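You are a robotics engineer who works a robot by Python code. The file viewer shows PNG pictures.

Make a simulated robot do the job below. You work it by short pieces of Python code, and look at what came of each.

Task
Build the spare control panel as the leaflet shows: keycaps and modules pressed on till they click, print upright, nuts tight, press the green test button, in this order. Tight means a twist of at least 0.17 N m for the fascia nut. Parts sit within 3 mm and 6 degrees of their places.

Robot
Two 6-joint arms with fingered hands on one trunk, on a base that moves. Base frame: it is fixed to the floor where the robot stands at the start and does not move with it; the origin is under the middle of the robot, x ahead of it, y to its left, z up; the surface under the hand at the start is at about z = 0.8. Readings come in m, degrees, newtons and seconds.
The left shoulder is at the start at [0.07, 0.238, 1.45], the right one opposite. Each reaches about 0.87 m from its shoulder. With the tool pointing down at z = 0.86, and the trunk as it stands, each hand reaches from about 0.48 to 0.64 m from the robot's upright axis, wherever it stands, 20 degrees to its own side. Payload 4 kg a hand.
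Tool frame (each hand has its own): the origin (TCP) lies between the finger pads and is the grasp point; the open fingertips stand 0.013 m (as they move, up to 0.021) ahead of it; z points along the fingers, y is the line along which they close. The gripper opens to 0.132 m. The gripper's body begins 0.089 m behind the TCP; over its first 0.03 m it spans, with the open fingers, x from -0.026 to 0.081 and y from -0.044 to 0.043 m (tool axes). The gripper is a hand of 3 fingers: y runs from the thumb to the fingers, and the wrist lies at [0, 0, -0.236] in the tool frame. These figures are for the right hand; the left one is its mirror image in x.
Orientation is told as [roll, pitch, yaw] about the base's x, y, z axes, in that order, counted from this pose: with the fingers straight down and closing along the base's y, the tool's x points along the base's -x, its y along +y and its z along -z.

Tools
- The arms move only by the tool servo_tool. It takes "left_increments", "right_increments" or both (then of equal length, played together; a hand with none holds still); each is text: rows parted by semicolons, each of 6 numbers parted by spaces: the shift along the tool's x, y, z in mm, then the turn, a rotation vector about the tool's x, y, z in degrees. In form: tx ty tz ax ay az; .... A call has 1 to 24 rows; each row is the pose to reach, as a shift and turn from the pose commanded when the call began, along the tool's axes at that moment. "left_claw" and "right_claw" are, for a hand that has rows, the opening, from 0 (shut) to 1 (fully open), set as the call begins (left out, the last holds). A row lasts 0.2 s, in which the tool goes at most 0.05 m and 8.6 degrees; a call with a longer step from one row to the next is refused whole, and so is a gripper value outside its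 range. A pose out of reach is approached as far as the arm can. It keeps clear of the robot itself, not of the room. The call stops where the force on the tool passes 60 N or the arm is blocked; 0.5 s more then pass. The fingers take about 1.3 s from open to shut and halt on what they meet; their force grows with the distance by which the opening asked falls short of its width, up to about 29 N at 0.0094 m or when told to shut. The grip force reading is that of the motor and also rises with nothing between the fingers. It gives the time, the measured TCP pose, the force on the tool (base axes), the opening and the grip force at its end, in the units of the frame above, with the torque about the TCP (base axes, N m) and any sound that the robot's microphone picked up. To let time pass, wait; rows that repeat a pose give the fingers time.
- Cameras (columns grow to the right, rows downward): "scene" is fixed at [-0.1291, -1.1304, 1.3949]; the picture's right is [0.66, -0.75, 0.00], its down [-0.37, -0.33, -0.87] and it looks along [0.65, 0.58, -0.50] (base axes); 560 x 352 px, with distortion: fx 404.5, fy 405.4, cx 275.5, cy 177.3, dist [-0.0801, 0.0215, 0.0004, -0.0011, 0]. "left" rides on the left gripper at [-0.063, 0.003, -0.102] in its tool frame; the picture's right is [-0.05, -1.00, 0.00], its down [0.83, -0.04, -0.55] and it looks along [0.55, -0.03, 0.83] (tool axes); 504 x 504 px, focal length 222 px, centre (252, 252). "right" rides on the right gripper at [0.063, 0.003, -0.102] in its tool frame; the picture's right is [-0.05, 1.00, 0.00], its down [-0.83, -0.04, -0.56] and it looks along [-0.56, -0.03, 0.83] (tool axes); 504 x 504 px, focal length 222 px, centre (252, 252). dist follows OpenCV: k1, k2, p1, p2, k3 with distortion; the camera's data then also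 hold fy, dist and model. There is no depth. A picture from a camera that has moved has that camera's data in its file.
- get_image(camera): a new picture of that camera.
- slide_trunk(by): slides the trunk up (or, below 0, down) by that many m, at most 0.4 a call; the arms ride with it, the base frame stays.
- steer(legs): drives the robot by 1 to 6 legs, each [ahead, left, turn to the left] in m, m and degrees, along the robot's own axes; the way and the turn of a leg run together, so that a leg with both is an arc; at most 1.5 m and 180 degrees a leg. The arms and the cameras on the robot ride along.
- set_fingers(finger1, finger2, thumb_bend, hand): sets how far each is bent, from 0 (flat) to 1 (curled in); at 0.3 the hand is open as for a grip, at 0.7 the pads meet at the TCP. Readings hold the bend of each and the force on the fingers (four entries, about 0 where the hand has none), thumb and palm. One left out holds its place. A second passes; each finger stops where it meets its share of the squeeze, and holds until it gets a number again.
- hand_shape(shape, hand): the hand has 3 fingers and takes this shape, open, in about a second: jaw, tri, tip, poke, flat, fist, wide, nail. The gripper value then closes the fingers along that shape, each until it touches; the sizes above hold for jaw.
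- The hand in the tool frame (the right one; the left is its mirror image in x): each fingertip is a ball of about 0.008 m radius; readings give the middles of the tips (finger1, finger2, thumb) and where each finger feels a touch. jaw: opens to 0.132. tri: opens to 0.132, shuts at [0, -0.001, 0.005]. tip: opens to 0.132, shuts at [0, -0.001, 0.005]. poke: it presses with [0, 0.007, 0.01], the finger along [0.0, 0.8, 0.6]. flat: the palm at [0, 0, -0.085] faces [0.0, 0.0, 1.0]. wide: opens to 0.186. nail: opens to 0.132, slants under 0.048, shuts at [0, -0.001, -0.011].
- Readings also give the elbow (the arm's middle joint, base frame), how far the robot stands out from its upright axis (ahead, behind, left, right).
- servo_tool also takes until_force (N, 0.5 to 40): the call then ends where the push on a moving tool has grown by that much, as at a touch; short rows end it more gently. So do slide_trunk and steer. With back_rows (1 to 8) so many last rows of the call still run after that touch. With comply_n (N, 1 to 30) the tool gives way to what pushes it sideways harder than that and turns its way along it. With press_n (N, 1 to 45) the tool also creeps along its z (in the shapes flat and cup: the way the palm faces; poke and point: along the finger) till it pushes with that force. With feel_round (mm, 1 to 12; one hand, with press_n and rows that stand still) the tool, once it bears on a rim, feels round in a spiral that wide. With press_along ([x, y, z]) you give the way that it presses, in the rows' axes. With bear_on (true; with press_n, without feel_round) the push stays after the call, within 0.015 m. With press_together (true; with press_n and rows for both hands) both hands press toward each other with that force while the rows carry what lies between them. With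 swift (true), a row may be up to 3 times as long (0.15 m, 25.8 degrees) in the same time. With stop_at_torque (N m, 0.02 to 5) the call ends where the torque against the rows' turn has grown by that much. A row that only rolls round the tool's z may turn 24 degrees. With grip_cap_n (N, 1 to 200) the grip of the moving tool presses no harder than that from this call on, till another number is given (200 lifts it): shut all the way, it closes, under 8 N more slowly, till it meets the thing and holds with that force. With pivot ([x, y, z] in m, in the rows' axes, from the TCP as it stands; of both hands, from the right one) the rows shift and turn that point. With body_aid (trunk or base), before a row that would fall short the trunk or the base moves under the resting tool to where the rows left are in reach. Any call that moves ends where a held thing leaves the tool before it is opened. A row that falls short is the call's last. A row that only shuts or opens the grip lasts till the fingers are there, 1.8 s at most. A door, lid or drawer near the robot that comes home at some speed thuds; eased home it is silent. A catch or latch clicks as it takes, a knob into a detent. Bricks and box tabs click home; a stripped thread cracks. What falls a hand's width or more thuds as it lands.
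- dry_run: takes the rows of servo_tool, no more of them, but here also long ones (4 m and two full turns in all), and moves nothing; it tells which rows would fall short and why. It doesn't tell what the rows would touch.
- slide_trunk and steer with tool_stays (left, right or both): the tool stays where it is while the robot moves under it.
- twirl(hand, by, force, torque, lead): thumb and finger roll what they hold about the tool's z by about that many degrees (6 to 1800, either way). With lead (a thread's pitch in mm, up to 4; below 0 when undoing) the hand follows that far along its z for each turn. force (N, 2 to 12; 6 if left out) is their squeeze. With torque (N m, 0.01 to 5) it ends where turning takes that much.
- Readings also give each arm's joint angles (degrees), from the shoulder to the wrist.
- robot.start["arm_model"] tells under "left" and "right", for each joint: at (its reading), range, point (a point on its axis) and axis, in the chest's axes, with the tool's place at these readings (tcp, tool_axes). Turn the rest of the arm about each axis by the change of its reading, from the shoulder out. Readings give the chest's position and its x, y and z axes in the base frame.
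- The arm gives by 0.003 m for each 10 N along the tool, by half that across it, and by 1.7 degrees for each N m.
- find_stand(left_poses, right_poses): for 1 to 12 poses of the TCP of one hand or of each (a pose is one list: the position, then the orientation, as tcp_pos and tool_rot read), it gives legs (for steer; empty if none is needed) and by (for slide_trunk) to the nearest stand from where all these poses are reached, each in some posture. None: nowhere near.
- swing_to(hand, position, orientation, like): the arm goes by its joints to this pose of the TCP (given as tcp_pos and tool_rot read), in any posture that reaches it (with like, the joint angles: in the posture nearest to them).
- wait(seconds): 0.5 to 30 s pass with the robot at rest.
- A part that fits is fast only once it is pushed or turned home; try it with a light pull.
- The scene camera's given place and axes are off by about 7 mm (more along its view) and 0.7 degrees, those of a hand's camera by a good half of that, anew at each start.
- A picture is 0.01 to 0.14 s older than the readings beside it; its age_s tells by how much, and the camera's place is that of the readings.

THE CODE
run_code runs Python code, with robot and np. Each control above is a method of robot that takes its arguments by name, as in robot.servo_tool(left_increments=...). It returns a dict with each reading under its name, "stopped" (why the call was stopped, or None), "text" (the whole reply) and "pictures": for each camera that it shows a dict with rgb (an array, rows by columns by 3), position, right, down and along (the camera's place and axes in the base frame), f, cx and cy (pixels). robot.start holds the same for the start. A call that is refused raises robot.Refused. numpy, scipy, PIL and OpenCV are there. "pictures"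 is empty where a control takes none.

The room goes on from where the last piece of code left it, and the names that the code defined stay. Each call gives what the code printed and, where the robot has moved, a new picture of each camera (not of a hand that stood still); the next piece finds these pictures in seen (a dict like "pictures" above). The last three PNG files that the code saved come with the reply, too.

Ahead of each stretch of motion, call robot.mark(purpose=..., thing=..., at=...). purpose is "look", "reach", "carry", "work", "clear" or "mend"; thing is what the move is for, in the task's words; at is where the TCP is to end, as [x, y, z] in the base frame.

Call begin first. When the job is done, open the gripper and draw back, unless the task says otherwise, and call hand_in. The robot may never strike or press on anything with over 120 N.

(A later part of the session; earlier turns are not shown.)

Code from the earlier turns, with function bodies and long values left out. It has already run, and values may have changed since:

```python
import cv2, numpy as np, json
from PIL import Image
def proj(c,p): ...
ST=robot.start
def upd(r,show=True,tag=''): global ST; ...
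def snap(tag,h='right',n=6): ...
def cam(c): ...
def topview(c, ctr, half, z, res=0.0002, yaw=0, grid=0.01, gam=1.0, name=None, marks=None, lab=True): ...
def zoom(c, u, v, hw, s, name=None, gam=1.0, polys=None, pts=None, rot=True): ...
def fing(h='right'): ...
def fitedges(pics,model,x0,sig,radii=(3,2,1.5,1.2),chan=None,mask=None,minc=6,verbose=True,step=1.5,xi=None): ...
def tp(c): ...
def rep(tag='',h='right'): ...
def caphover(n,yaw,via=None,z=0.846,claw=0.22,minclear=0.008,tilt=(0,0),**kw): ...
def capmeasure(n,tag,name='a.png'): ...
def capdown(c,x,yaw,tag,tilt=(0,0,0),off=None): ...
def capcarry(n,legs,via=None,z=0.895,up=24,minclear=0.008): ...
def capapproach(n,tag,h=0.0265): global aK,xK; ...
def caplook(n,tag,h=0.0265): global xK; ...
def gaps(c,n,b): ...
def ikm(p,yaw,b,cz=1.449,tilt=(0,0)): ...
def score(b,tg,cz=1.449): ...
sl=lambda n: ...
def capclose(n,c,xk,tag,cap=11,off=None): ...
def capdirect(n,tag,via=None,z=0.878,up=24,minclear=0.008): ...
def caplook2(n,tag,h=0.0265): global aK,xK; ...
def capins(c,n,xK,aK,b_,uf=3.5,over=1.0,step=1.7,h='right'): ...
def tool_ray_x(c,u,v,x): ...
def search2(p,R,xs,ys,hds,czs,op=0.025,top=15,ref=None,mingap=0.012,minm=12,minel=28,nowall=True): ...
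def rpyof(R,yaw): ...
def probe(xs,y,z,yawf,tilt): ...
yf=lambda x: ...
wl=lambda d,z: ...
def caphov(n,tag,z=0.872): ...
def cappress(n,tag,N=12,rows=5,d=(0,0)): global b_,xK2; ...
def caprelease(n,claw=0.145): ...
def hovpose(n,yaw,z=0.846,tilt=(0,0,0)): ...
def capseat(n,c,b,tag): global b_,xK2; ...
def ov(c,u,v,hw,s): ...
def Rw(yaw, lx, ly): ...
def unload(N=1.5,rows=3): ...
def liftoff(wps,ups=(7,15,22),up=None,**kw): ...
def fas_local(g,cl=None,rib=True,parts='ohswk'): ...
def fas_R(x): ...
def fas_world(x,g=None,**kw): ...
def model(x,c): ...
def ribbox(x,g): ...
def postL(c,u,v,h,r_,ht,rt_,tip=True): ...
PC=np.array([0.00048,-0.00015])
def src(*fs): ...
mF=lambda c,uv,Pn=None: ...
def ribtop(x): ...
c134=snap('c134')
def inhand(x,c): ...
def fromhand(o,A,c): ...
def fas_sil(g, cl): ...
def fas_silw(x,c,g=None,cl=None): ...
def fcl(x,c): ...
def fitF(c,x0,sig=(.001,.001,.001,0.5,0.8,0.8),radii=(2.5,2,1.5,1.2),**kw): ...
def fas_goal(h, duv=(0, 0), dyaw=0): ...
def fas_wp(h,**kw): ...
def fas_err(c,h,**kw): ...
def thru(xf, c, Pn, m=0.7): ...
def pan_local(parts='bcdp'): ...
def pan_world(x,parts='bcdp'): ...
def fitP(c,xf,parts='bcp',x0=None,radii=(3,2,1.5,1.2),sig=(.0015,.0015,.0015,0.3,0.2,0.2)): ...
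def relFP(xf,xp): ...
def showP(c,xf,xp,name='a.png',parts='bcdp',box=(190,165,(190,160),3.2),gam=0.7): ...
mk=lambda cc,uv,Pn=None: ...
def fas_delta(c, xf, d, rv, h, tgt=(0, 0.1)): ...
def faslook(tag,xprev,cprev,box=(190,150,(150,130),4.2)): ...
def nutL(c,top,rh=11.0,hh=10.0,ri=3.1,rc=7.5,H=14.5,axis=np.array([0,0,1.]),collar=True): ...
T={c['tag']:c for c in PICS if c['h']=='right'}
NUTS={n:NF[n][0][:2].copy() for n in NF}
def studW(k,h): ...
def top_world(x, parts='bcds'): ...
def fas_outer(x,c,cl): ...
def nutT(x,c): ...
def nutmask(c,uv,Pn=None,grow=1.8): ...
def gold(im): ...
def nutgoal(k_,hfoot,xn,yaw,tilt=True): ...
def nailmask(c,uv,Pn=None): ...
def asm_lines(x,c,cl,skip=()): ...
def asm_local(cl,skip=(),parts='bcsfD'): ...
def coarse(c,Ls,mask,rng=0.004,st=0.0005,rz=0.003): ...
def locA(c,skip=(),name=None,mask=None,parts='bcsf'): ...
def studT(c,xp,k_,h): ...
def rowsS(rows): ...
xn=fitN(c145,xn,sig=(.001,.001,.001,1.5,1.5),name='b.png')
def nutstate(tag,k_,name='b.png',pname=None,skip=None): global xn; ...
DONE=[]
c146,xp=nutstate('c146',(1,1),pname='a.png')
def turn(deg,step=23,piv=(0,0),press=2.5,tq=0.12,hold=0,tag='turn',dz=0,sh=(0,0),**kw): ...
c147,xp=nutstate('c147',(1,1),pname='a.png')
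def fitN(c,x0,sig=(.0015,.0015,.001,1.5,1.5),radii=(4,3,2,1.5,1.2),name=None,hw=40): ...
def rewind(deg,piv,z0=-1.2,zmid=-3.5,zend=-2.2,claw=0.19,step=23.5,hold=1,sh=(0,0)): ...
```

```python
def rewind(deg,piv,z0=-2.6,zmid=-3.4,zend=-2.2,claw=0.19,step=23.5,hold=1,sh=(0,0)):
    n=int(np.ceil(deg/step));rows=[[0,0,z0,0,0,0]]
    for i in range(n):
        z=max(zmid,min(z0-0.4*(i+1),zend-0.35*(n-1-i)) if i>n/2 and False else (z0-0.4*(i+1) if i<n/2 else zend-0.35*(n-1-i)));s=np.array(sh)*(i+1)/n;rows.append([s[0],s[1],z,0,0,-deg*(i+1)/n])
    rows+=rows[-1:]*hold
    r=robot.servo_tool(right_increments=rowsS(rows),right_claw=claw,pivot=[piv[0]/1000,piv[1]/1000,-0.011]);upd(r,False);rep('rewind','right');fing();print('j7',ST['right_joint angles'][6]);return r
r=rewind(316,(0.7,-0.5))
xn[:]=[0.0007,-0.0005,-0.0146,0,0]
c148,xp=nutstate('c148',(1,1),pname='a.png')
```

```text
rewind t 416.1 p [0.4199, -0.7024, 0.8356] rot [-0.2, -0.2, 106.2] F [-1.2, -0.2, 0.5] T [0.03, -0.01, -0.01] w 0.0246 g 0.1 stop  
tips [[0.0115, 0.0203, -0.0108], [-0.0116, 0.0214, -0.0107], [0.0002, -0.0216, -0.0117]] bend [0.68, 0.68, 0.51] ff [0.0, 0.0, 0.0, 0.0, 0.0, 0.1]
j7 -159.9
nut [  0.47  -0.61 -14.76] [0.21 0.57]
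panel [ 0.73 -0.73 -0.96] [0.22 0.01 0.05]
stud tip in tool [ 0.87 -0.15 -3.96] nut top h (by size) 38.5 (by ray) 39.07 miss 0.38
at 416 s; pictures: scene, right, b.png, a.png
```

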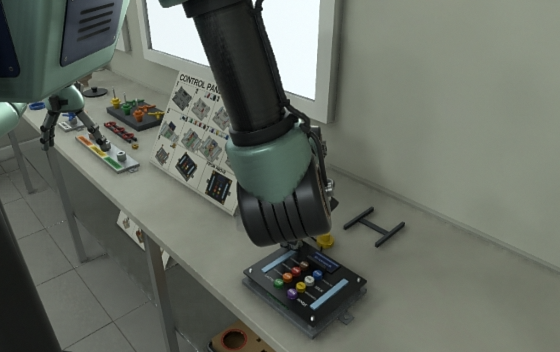

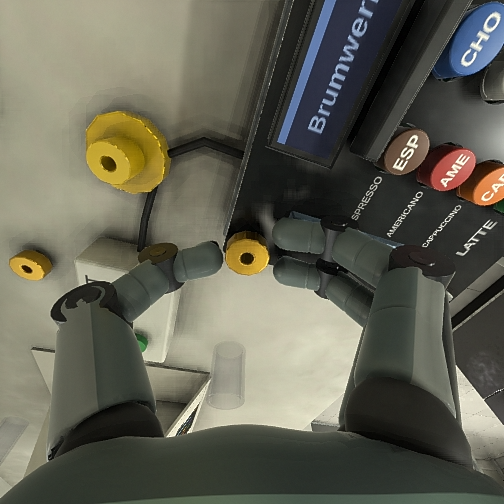

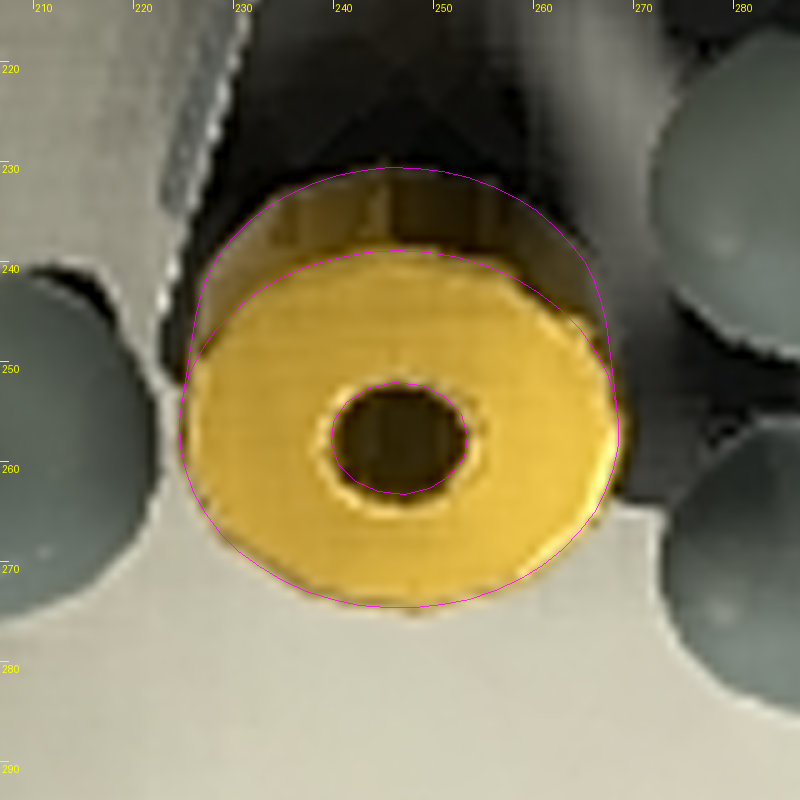

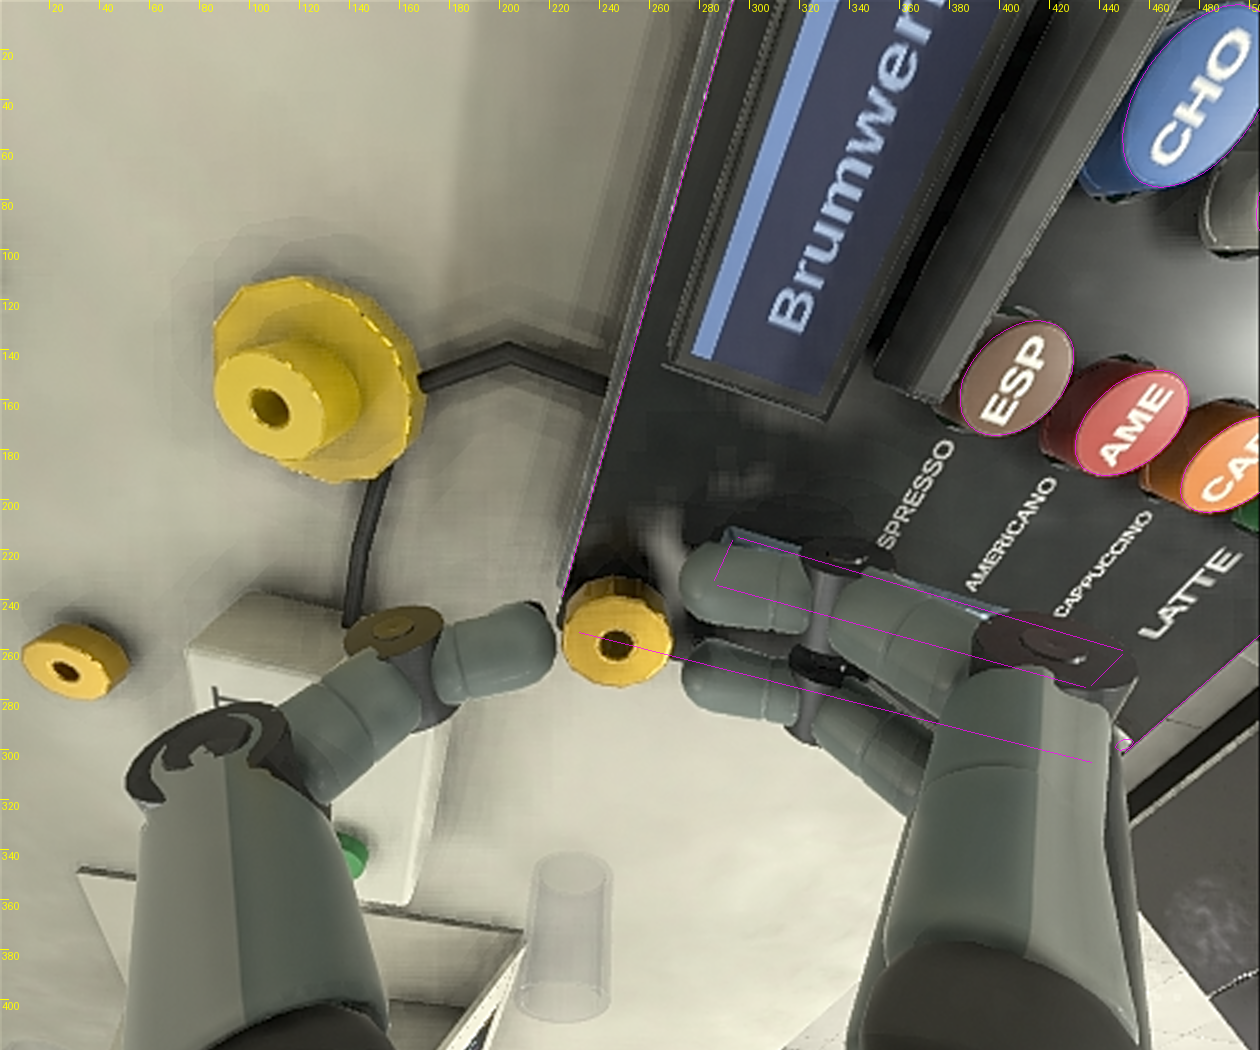

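```python
r=robot.servo_tool(right_increments=rowsS([[0.3,0,0]]*3),right_claw=0.0,grip_cap_n=14);upd(r,False);rep('close','right');fing()
c149,xp=nutstate('c149',(1,1),name='a.png')
r=turn(316,23,(0.4,-0.5),press=2.0)
c150=snap('c150');xn=fitN(c150,xn,sig=(.001,.001,.001,1.5,1.5),name='b.png')
```

```text
close t 418.1 p [0.4201, -0.7026, 0.8358] rot [-0.1, -0.2, 106.1] F [1.5, 0.3, 0.4] T [-0.01, 0.02, 0.0] w 0.0109 g 14.1 stop  {'right_mean force': [0.19, 0.17, 0.18], 'right_touch': [[0.0066, 0.0079, -0.0106], [-0.008, 0.0079, -0.0112], [0.0012, -0.0113, -0.0121]]}
tips [[0.0122, 0.0112, -0.0111], [-0.0122, 0.0123, -0.0112], [0.0001, -0.0177, -0.0126]] bend [0.73, 0.73, 0.54] ff [5.8, 6.4, 0.0, 0.0, 12.1, 0.0]
nut [ -0.19  -0.38 -14.68] [0.13 0.92]
panel [ 0.31 -0.37 -0.49] [ 0.14 -0.    0.08]
stud tip in tool [ 0.3   0.2  -4.16] nut top h (by size) 38.23 (by ray) 38.93 miss 0.51
turn t 422.3 p [0.4195, -0.7025, 0.8345] rot [-0.1, -0.1, 150.2] F [2.3, 2.5, 0.7] T [-0.01, 0.01, 0.04] w 0.0109 g 14.5 stop  {'right_touch': [[0.007, 0.0072, -0.0109], [-0.0089, 0.0068, -0.0113], [0.0008, -0.0115, -0.0124]]}
tips [[0.0122, 0.0112, -0.0111], [-0.0122, 0.0123, -0.0112], [0.0001, -0.0177, -0.0126]] bend [0.73, 0.73, 0.54] ff [6.8, 6.9, 0.0, 0.1, 13.8, 0.1]
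j7 155.9
nut [  0.36  -0.33 -15.89] [0.09 1.21]
at 422 s; pictures: scene, right, a.png, b.png
```

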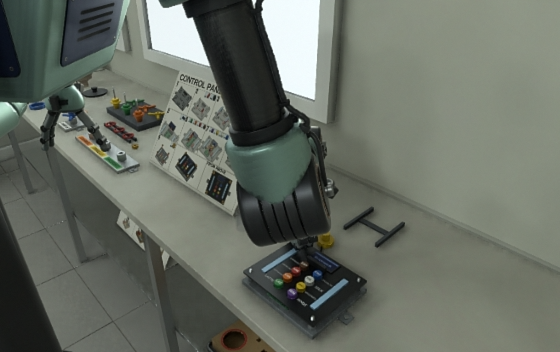

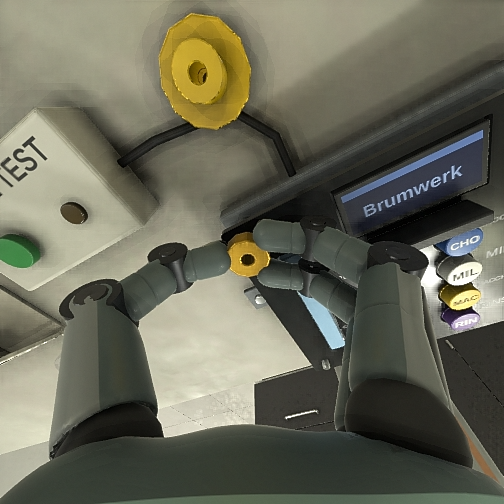

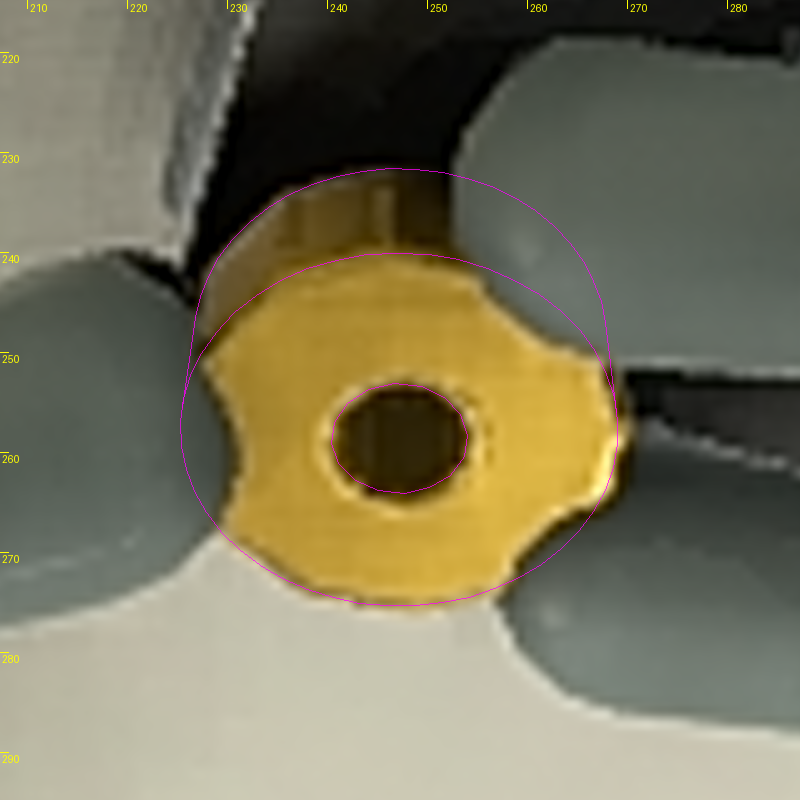

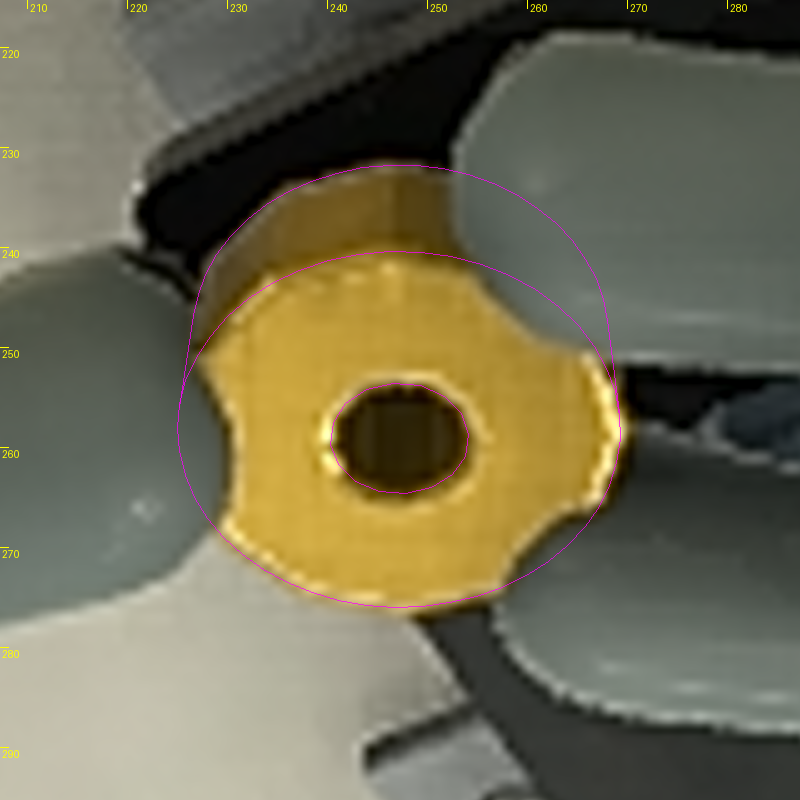

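```python
def shiftROI(a,b,box):
    u0,v0,u1,v1=box;ga=a['rgbf'].mean(2)[v0:v1,u0:u1].copy();gb=b['rgbf'].mean(2)
    M_=np.array([[1,0,u0],[0,1,v0]],np.float32);cc,M_=cv2.findTransformECC(ga,gb.astype(np.float32),M_,cv2.MOTION_TRANSLATION,(3,100,1e-5),None,1);return (M_[:,2]-[u0,v0]).round(2),round(cc,3)
print('corner',shiftROI(c147,c150,(212,214,240,236)),'hole',shiftROI(c147,c150,(236,249,257,268)))
r=rewind(316,(0.4,-0.4),z0=-2.6,zmid=-3.2,zend=-2.4)
xn[:]=[0.0004,-0.0004,-0.0146,0,0]
c151,xp=nutstate('c151',(1,1))
```

```text
corner (array([0.84, 1.2 ]), 0.984) hole (array([0.95, 0.47]), 0.96)
rewind t 425.6 p [0.4186, -0.7025, 0.8348] rot [0.0, -0.1, 106.1] F [0.0, 0.0, -1.1] T [-0.01, 0.0, 0.01] w 0.0256 g 0.1 stop  
tips [[0.0122, 0.0215, -0.0112], [-0.012, 0.0199, -0.0112], [-0.0002, -0.022, -0.0113]] bend [0.68, 0.68, 0.51] ff [0.1, 0.1, 0.0, 0.0, 0.1, 0.1]
j7 -160.0
nut [  0.43  -0.84 -13.75] [-0.36  1.2 ]
panel [-0.56 -0.47 -2.06] [0.08 0.02 0.06]
stud tip in tool [ 0.78 -0.38 -3.65] nut top h (by size) 37.8 (by ray) 38.34 miss 0.42
at 426 s; pictures: scene, right, b.png
```

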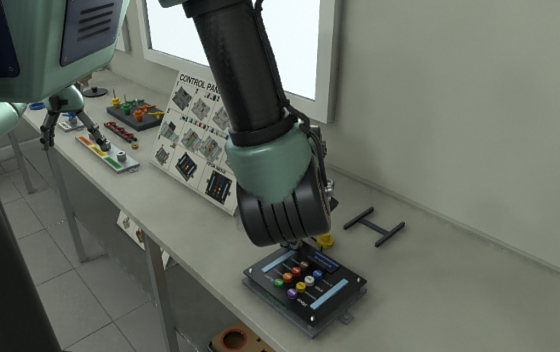

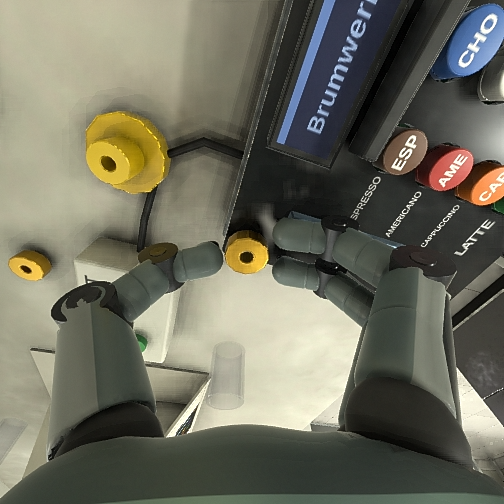

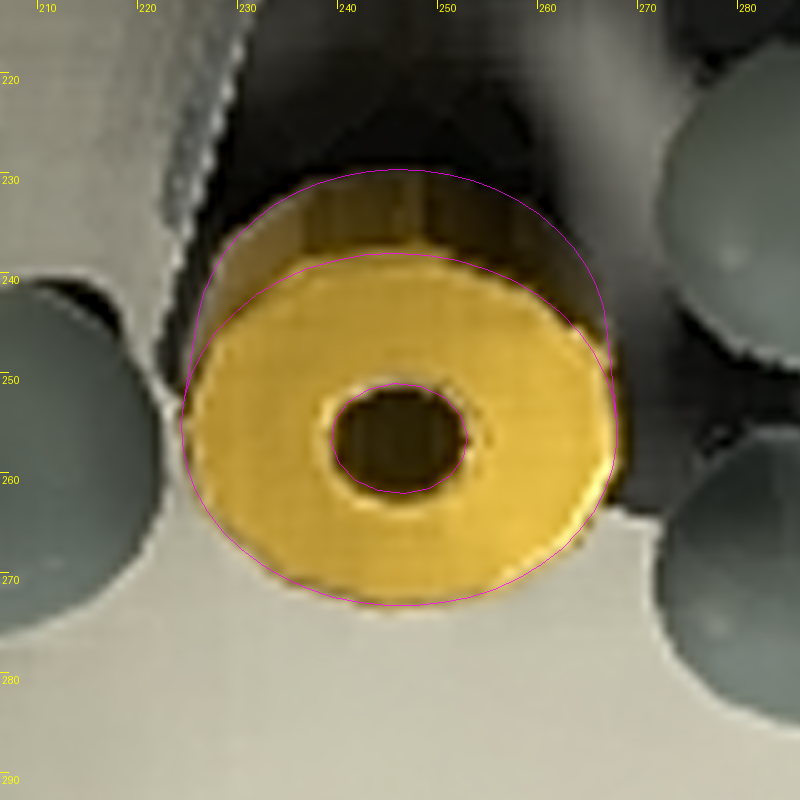

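```python
t0=ST['t'];r=robot.twirl(hand='right',by=720,force=8,torque=0.1,lead=1.0);upd(r,False);rep('twirl','right');fing();print(ST['t']-t0,ST['right_joint angles']);print(r['text'][:600]);print({k:v for k,v in r.items() if k not in robot.start and k not in('text','pictures')})
xn[:]=[0.0004,-0.0004,-0.014,0,0]
c152,xp=nutstate('c152',(1,1))
```

```text
twirl t 465.7 p [0.4195, -0.7017, 0.8332] rot [0.4, 0.1, -74.6] F [-0.2, 1.0, 0.0] T [-0.04, 0.01, 0.02] w 0.0203 g 0.1 stop  {'right_mean force': [0.19, -0.15, -0.06], 'fingers rolled': 720.0, 'strokes': 5}
tips [[0.0114, 0.0174, -0.0111], [-0.0121, 0.0183, -0.0094], [-0.0006, -0.0205, -0.0118]] bend [0.7, 0.69, 0.53] ff [0.0, 0.1, 0.0, 0.1, 0.1, 0.0]
40.099999999999966 [-9.7, 17.3, 0.0, 91.8, 17.2, -81.6, 20.7]
t: 465.7
left_tcp_pos: [0.1919, -0.1909, 0.9854]
left_tool_rot: [0.0, 0.1, 35.5]
left_ft_force: [-1.9, -0.2, -1.0]
left_mean force: [-0.06, -0.01, -0.01]
left_wrist_torque: [-0.01, -0.02, 0.01]
left_grip_width: 0.1323
left_finger_force: 0.0
left_shape: jaw
left_bend: [0.3, 0.3, 0.3]
left_finger forces: [0.0, 0.1, 0.0, 0.0, 0.1, 0.0]
left_fingertips: [[-0.0125, 0.0735, 0.0054], [0.0121, 0.0747, 0.0052], [0.0003, -0.0758, 0.004]]
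left_joint angles: [11.8, -5.2, 0.0, 98.1, -5.4, -109.9, 89.2]
left_elbow: [-0.058, -0.3695, 1.1423]
right_tcp_pos: [0.4195, -0.7017, 0.8332]
right_tool_rot: [0.4, 0.1,
{'left_mean force': [-0.06, -0.01, -0.01], 'right_mean force': [0.19, -0.15, -0.06], 'fingers rolled': 720.0, 'strokes': 5}
nut [  0.08   0.43 -14.94] [ 0.09 -0.71]
panel [ 0.41  0.12 -0.45] [ 0.04 -0.19  0.24]
stud tip in tool [-0.98  0.6  -6.34] nut top h (by size) 36.3 (by ray) 34.85 miss 0.33
at 466 s; pictures: scene, right, b.png
```

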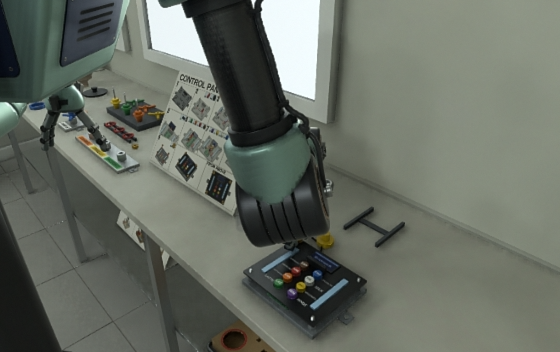

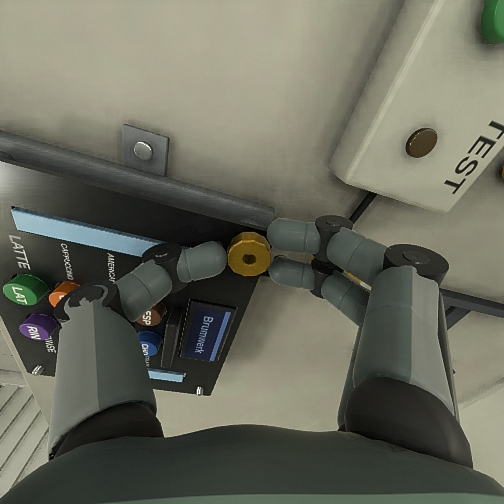

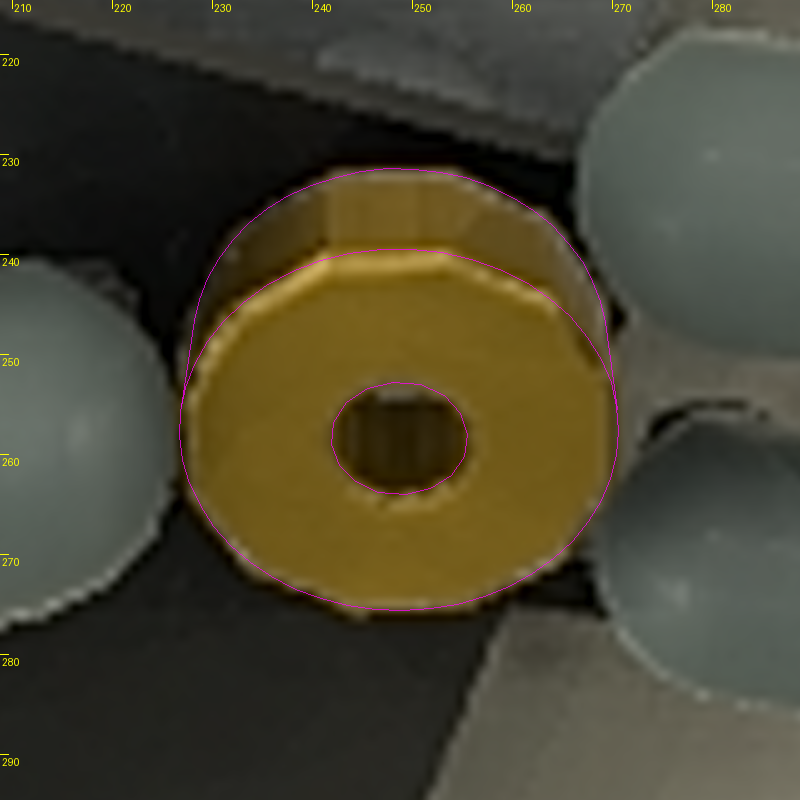

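```python
def grip(cap=11,sh=(0,0,0),rows=2):
    r=robot.servo_tool(right_increments=rowsS([list(sh)]*rows),right_claw=0.0,grip_cap_n=cap);upd(r,False);rep('close','right');fing();return r
grip(11,(0,0.4,-0.5))
r=turn(140,23.5,(0.1,0),press=0,dz=0.31,tq=0.1)
if not r['stopped']:
    r=rewind(320,(0.1,0),z0=-1.2,zmid=-2.0,zend=0.0)
    xn[:]=[0.0002,0,-0.0143,0,0]
    c153,xp=nutstate('c153',(1,1))
```

```text
close t 467.2 p [0.4195, -0.7019, 0.8335] rot [0.4, 0.1, -74.5] F [-2.0, -1.1, -0.6] T [-0.02, -0.04, 0.03] w 0.0125 g 10.7 stop  {'right_touch': [[0.0072, 0.0092, -0.0106], [-0.0083, 0.0077, -0.0113], [0.0005, -0.0105, -0.0121]]}
tips [[0.0117, 0.0132, -0.0112], [-0.0123, 0.0132, -0.0116], [0.0, -0.0171, -0.012]] bend [0.72, 0.72, 0.55] ff [3.3, 3.6, 0.0, 0.0, 9.0, 0.0]
turn t 468.8 p [0.4204, -0.702, 0.8339] rot [-0.1, 0.4, 145.6] F [2.7, 1.0, -0.1] T [-0.03, 0.05, 0.06] w 0.012 g 11.4 stop  {'right_touch': [[0.0071, 0.0097, -0.0102], [-0.0082, 0.0087, -0.011], [0.0011, -0.0102, -0.0123]]}
tips [[0.0113, 0.0114, -0.0106], [-0.0123, 0.0132, -0.0116], [-0.0004, -0.0155, -0.0124]] bend [0.73, 0.72, 0.55] ff [5.4, 4.3, 0.0, 0.0, 9.6, 0.1]
j7 160.6
rewind t 472.4 p [0.4204, -0.7, 0.8351] rot [-0.6, 0.0, 105.9] F [0.0, -0.3, -0.6] T [0.01, 0.02, 0.03] w 0.0247 g 0.0 stop  
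tips [[0.0116, 0.0205, -0.0107], [-0.0115, 0.0214, -0.0105], [-0.0001, -0.0219, -0.0125]] bend [0.68, 0.68, 0.51] ff [0.0, 0.0, 0.1, 0.1, 0.0, 0.0]
j7 -159.6
nut [  1.54   0.21 -13.13] [-0.24 -0.18]
panel [0.71 0.19 0.53] [0.23 0.   0.01]
stud tip in tool [ 2.14  0.73 -5.99] nut top h (by size) 34.85 (by ray) 35.79 miss 0.39
at 472 s; pictures: scene, right, b.png
```

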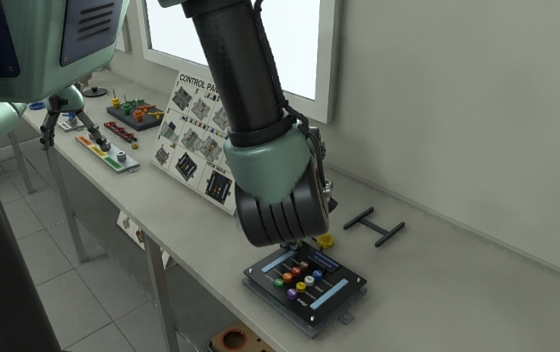

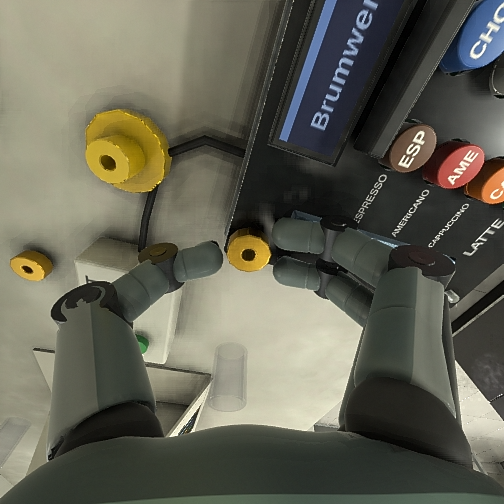

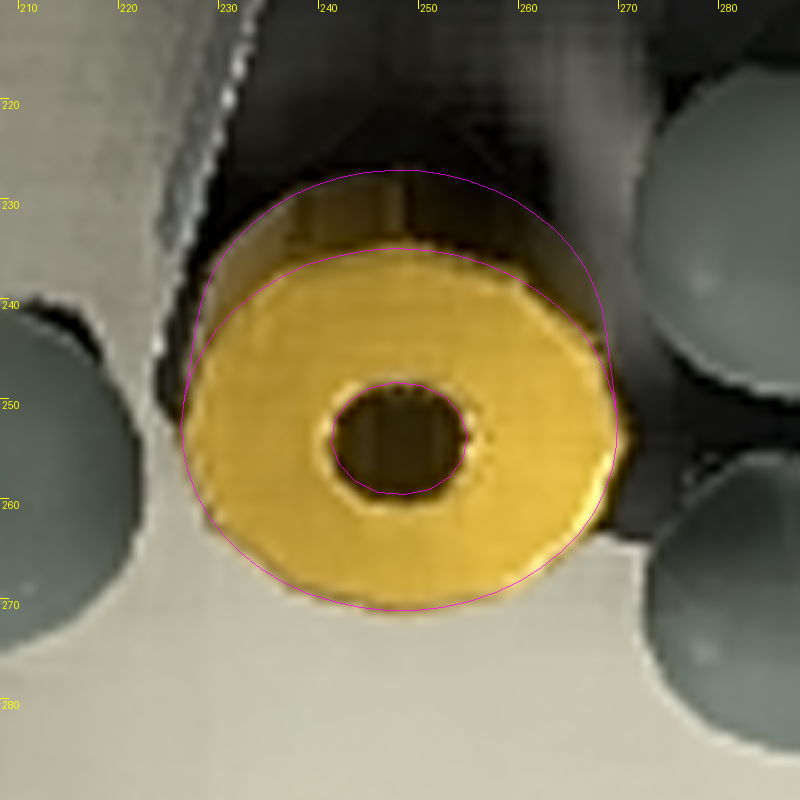

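```python
grip(11,(1.2,0.3,1.0))
c154=snap('c154');xn=fitN(c154,np.r_[0.0003,0,-0.0142,0,0],sig=(.001,.001,.001,0.5,0.5),name='a.png')
r=turn(320,20,(0.3,-0.1),press=0,dz=0.8,tq=0.1)
c155=snap('c155');xn=fitN(c155,xn,sig=(.001,.001,.001,0.5,0.5),name='b.png')
```

```text
close t 473.8 p [0.4211, -0.703, 0.832] rot [-0.5, 0.0, 105.8] F [-1.9, -1.3, -0.3] T [0.01, 0.0, 0.0] w 0.0126 g 7.7 stop  {'right_touch': [[0.0074, 0.0085, -0.0105], [-0.007, 0.0074, -0.0107], [-0.0002, -0.0102, -0.013]]}
tips [[0.0122, 0.012, -0.0109], [-0.0113, 0.0123, -0.0106], [-0.0002, -0.0176, -0.0129]] bend [0.73, 0.73, 0.54] ff [3.3, 3.1, 0.1, 0.0, 4.7, 0.0]
nut [ -0.06  -0.29 -14.4 ] [ 0.05 -0.03]
turn t 475.5 p [0.4208, -0.7031, 0.8316] rot [0.0, -0.3, 20.5] F [-2.6, 0.1, 0.3] T [0.02, 0.0, 0.12] w 0.0108 g 10.8 stop stopped in row 5 (right hand): the torque grew by the amount asked; the com {'right_touch': [[0.0072, 0.0077, -0.0115], [-0.0081, 0.0071, -0.011], [0.0013, -0.0108, -0.0123]]}
tips [[0.0114, 0.0107, -0.0117], [-0.0113, 0.0123, -0.0106], [0.0, -0.0171, -0.0121]] bend [0.73, 0.73, 0.54] ff [8.7, 6.3, 0.0, 0.0, 9.3, 0.0]
j7 -74.5
nut [  0.32  -0.09 -15.43] [0.06 0.02]
at 476 s; pictures: scene, right, a.png, b.png
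```

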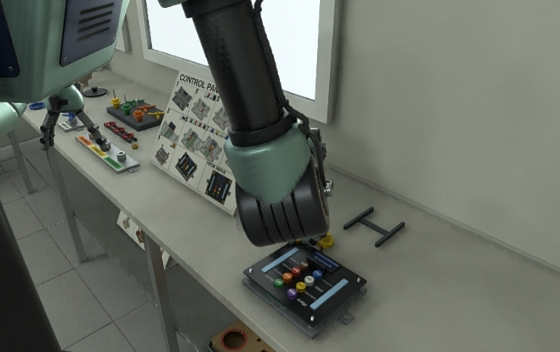

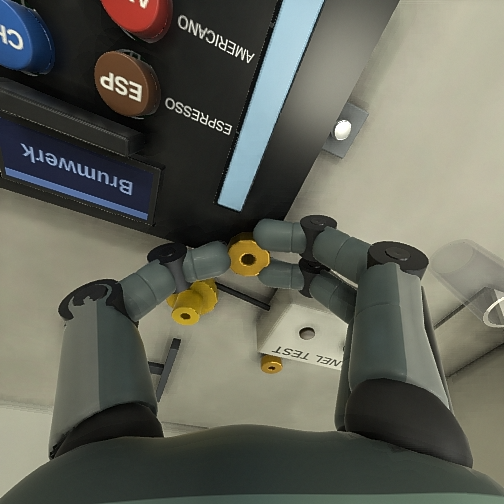

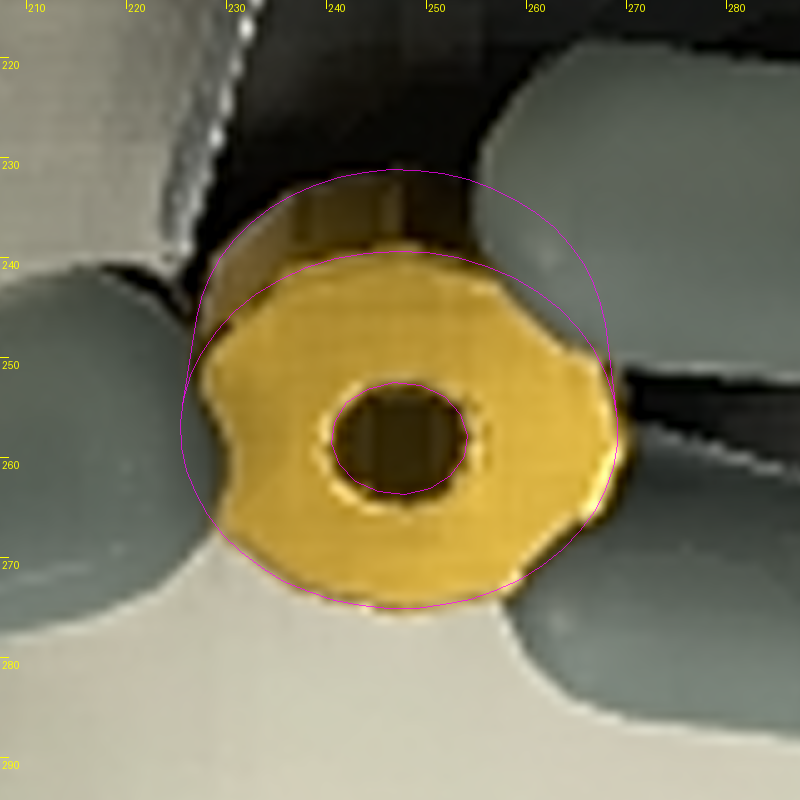

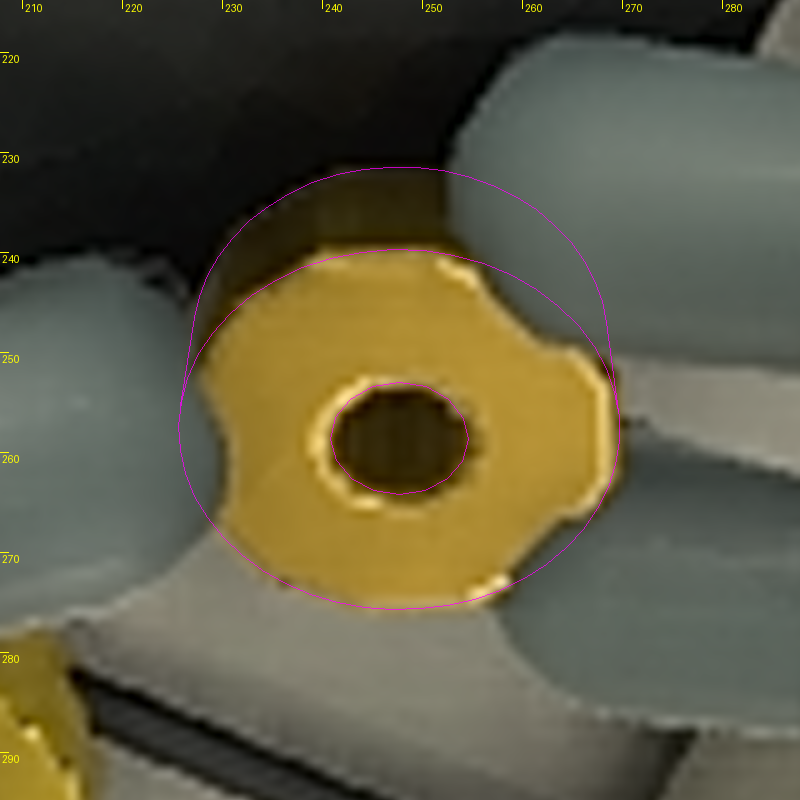

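```python
print(r['stopped'])
def torq(n=25):
    v=[];f=[]
    for i in range(n):
        q=robot.get_image(camera='left');v.append(q.get('right_wrist_torque'));f.append(q.get('right_ft_force'))
    if v[0] is None: print(q.keys());return
    v=np.array(v);f=np.array(f);print('torque',v.mean(0).round(3),'sd',v.std(0).round(3),'force',f.mean(0).round(2),'t',q['t']);return v.mean(0)[2]
torq()
xp=locA(c155,[(1,1)]);print('stud tip in tool',(studT(c155,xp,(1,1),0.0277)*1000).round(2))
```

```text
stopped in row 5 (right hand): the torque grew by the amount asked; the commanded pose is now the measured one
dict_keys(['stopped', 'text', 'taken', 'pictures'])
panel [ 1.05 -0.87  0.26] [ 0.11 -0.25  0.2 ]
stud tip in tool [ 0.02 -0.27 -8.6 ]
at 476 s; pictures: none, as the robot has not moved
```

```python
r=grip(26,rows=2);T0=ST['right_wrist_torque'][2]
c156=snap('c156');xn=fitN(c156,xn,sig=(.001,.001,.001,0.5,0.5),name='a.png')
r=turn(36,1.5,(0.3,-0.1),press=0,tq=round(max(0.05,0.23-T0),3));print(r['stopped'])
c157=snap('c157');xn=fitN(c157,xn,sig=(.001,.001,.001,0.5,0.5),name='b.png')
```

```text
close t 476.0 p [0.4194, -0.7035, 0.8316] rot [-0.1, -0.3, 20.5] F [-1.9, -0.3, -0.5] T [0.0, -0.01, 0.11] w 0.0104 g 25.3 stop  {'right_mean force': [-1.77, -0.15, 0.23], 'right_touch': [[0.0076, 0.008, -0.0109], [-0.0075, 0.0078, -0.0125], [0.0015, -0.0101, -0.0129]]}
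tips [[0.0114, 0.0107, -0.0117], [-0.0121, 0.0121, -0.0123], [0.0001, -0.0162, -0.0129]] bend [0.73, 0.73, 0.55] ff [15.6, 12.6, 0.0, 0.0, 20.5, 0.0]
nut [  0.12   0.31 -15.47] [-0.01 -0.05]
turn t 478.9 p [0.4192, -0.7036, 0.8314] rot [-0.2, -0.1, 13.0] F [-2.1, 1.1, -0.7] T [0.02, 0.01, 0.2] w 0.0105 g 26.1 stop stopped in row 7 (right hand): the torque grew by the amount asked; the com {'right_touch': [[0.0081, 0.0075, -0.011], [-0.0094, 0.0086, -0.0122], [0.0005, -0.0104, -0.0129]]}
tips [[0.0114, 0.0107, -0.0117], [-0.0121, 0.0121, -0.0123], [0.0001, -0.0162, -0.0129]] bend [0.73, 0.73, 0.55] ff [17.7, 14.0, 0.0, 0.0, 22.9, 0.0]
j7 -67.0
stopped in row 7 (right hand): the torque grew by the amount asked; the commanded pose is now the measured one
nut [ -0.11   0.28 -15.43] [-0.06 -0.15]
at 479 s; pictures: scene, right, a.png, b.png
```

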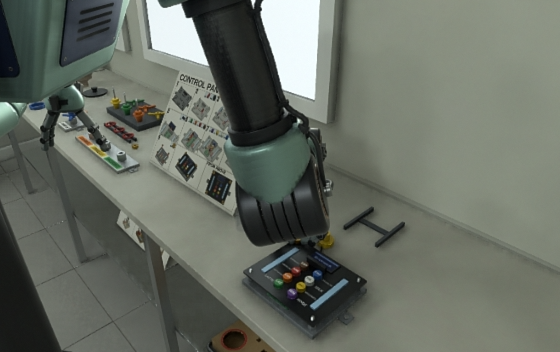

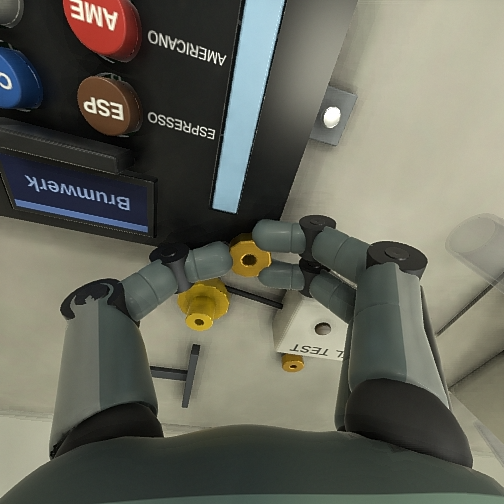

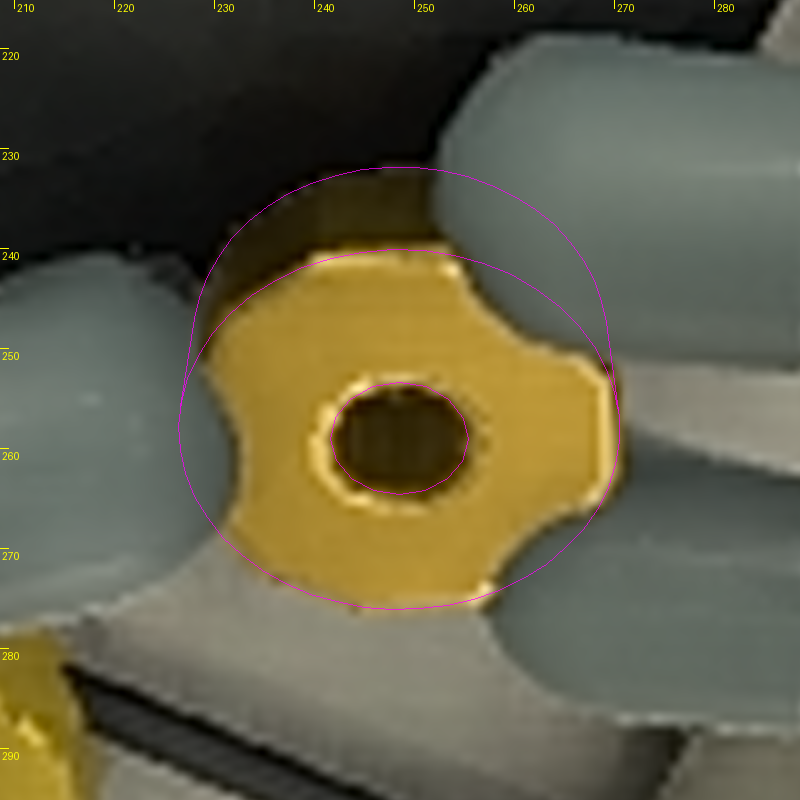

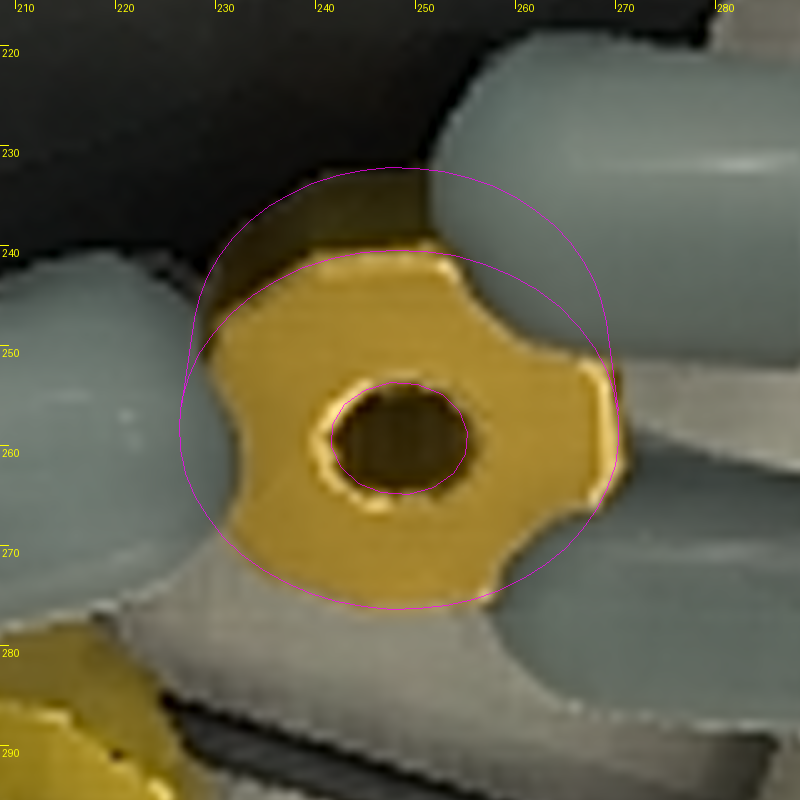

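```python
r=turn(3,1.5,(0.1,0.1),press=0,tq=0,hold=1)
v=[r['right_wrist_torque'][2]]
for i in range(2): q=robot.wait(seconds=0.5);upd(q,False);v.append(q['right_wrist_torque'][2])
print(v,q['right_mean force'],q.get('heard'))
c158=snap('c158');xn=fitN(c158,xn,sig=(.001,.001,.001,0.5,0.5),name='b.png')
```

```text
turn t 479.5 p [0.4191, -0.7037, 0.8314] rot [-0.1, 0.0, 10.1] F [-1.7, 0.5, -0.6] T [0.03, -0.03, 0.26] w 0.0105 g 26.1 stop  {'right_touch': [[0.0085, 0.0079, -0.0108], [-0.0098, 0.0084, -0.0119], [0.0011, -0.0098, -0.0131]]}
tips [[0.0114, 0.0107, -0.0117], [-0.0121, 0.0121, -0.0123], [0.0001, -0.0162, -0.0129]] bend [0.73, 0.73, 0.55] ff [18.8, 14.5, 0.0, 0.0, 23.5, 0.1]
j7 -64.1
[0.26, 0.22, 0.25] [-0.92, 1.5, 0.08] None
nut [ -0.14   0.43 -15.47] [-0.08 -0.27]
at 481 s; pictures: scene, b.png
```

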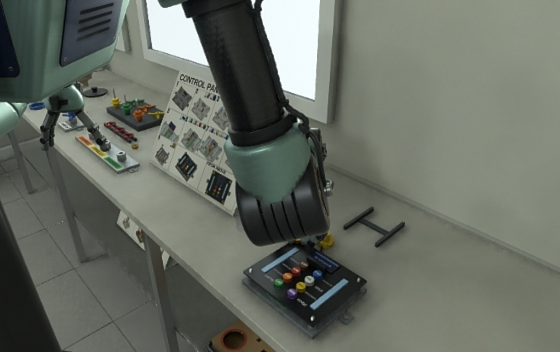

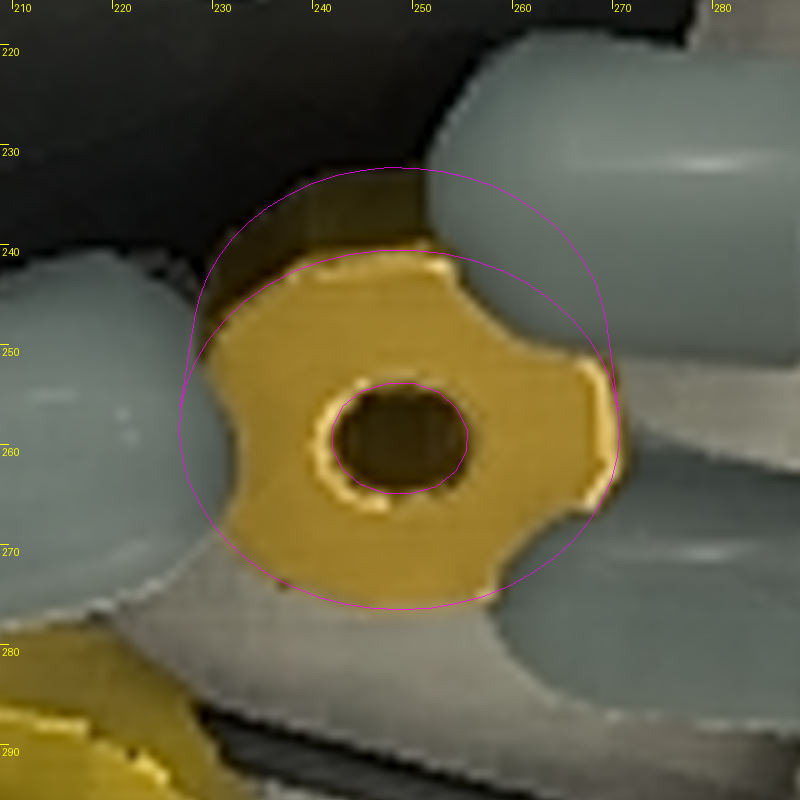

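```python
DONE.append((1,1))
ims=[np.array(topview(c_,[0.57,-0.66],(0.13,0.14),z_,res=0.0005,grid=0.02,gam=0.8,marks=[np.r_[NUTS['B'],0]])) for c_,z_ in ((c158,0.8133),(c146,0.8133),(c134,0.8133),(T['c100'],0.8133))]
Image.fromarray(np.vstack([np.hstack(ims[:2]),np.hstack(ims[2:])])).save('a.png')
```

```text
at 481 s; pictures: a.png
```

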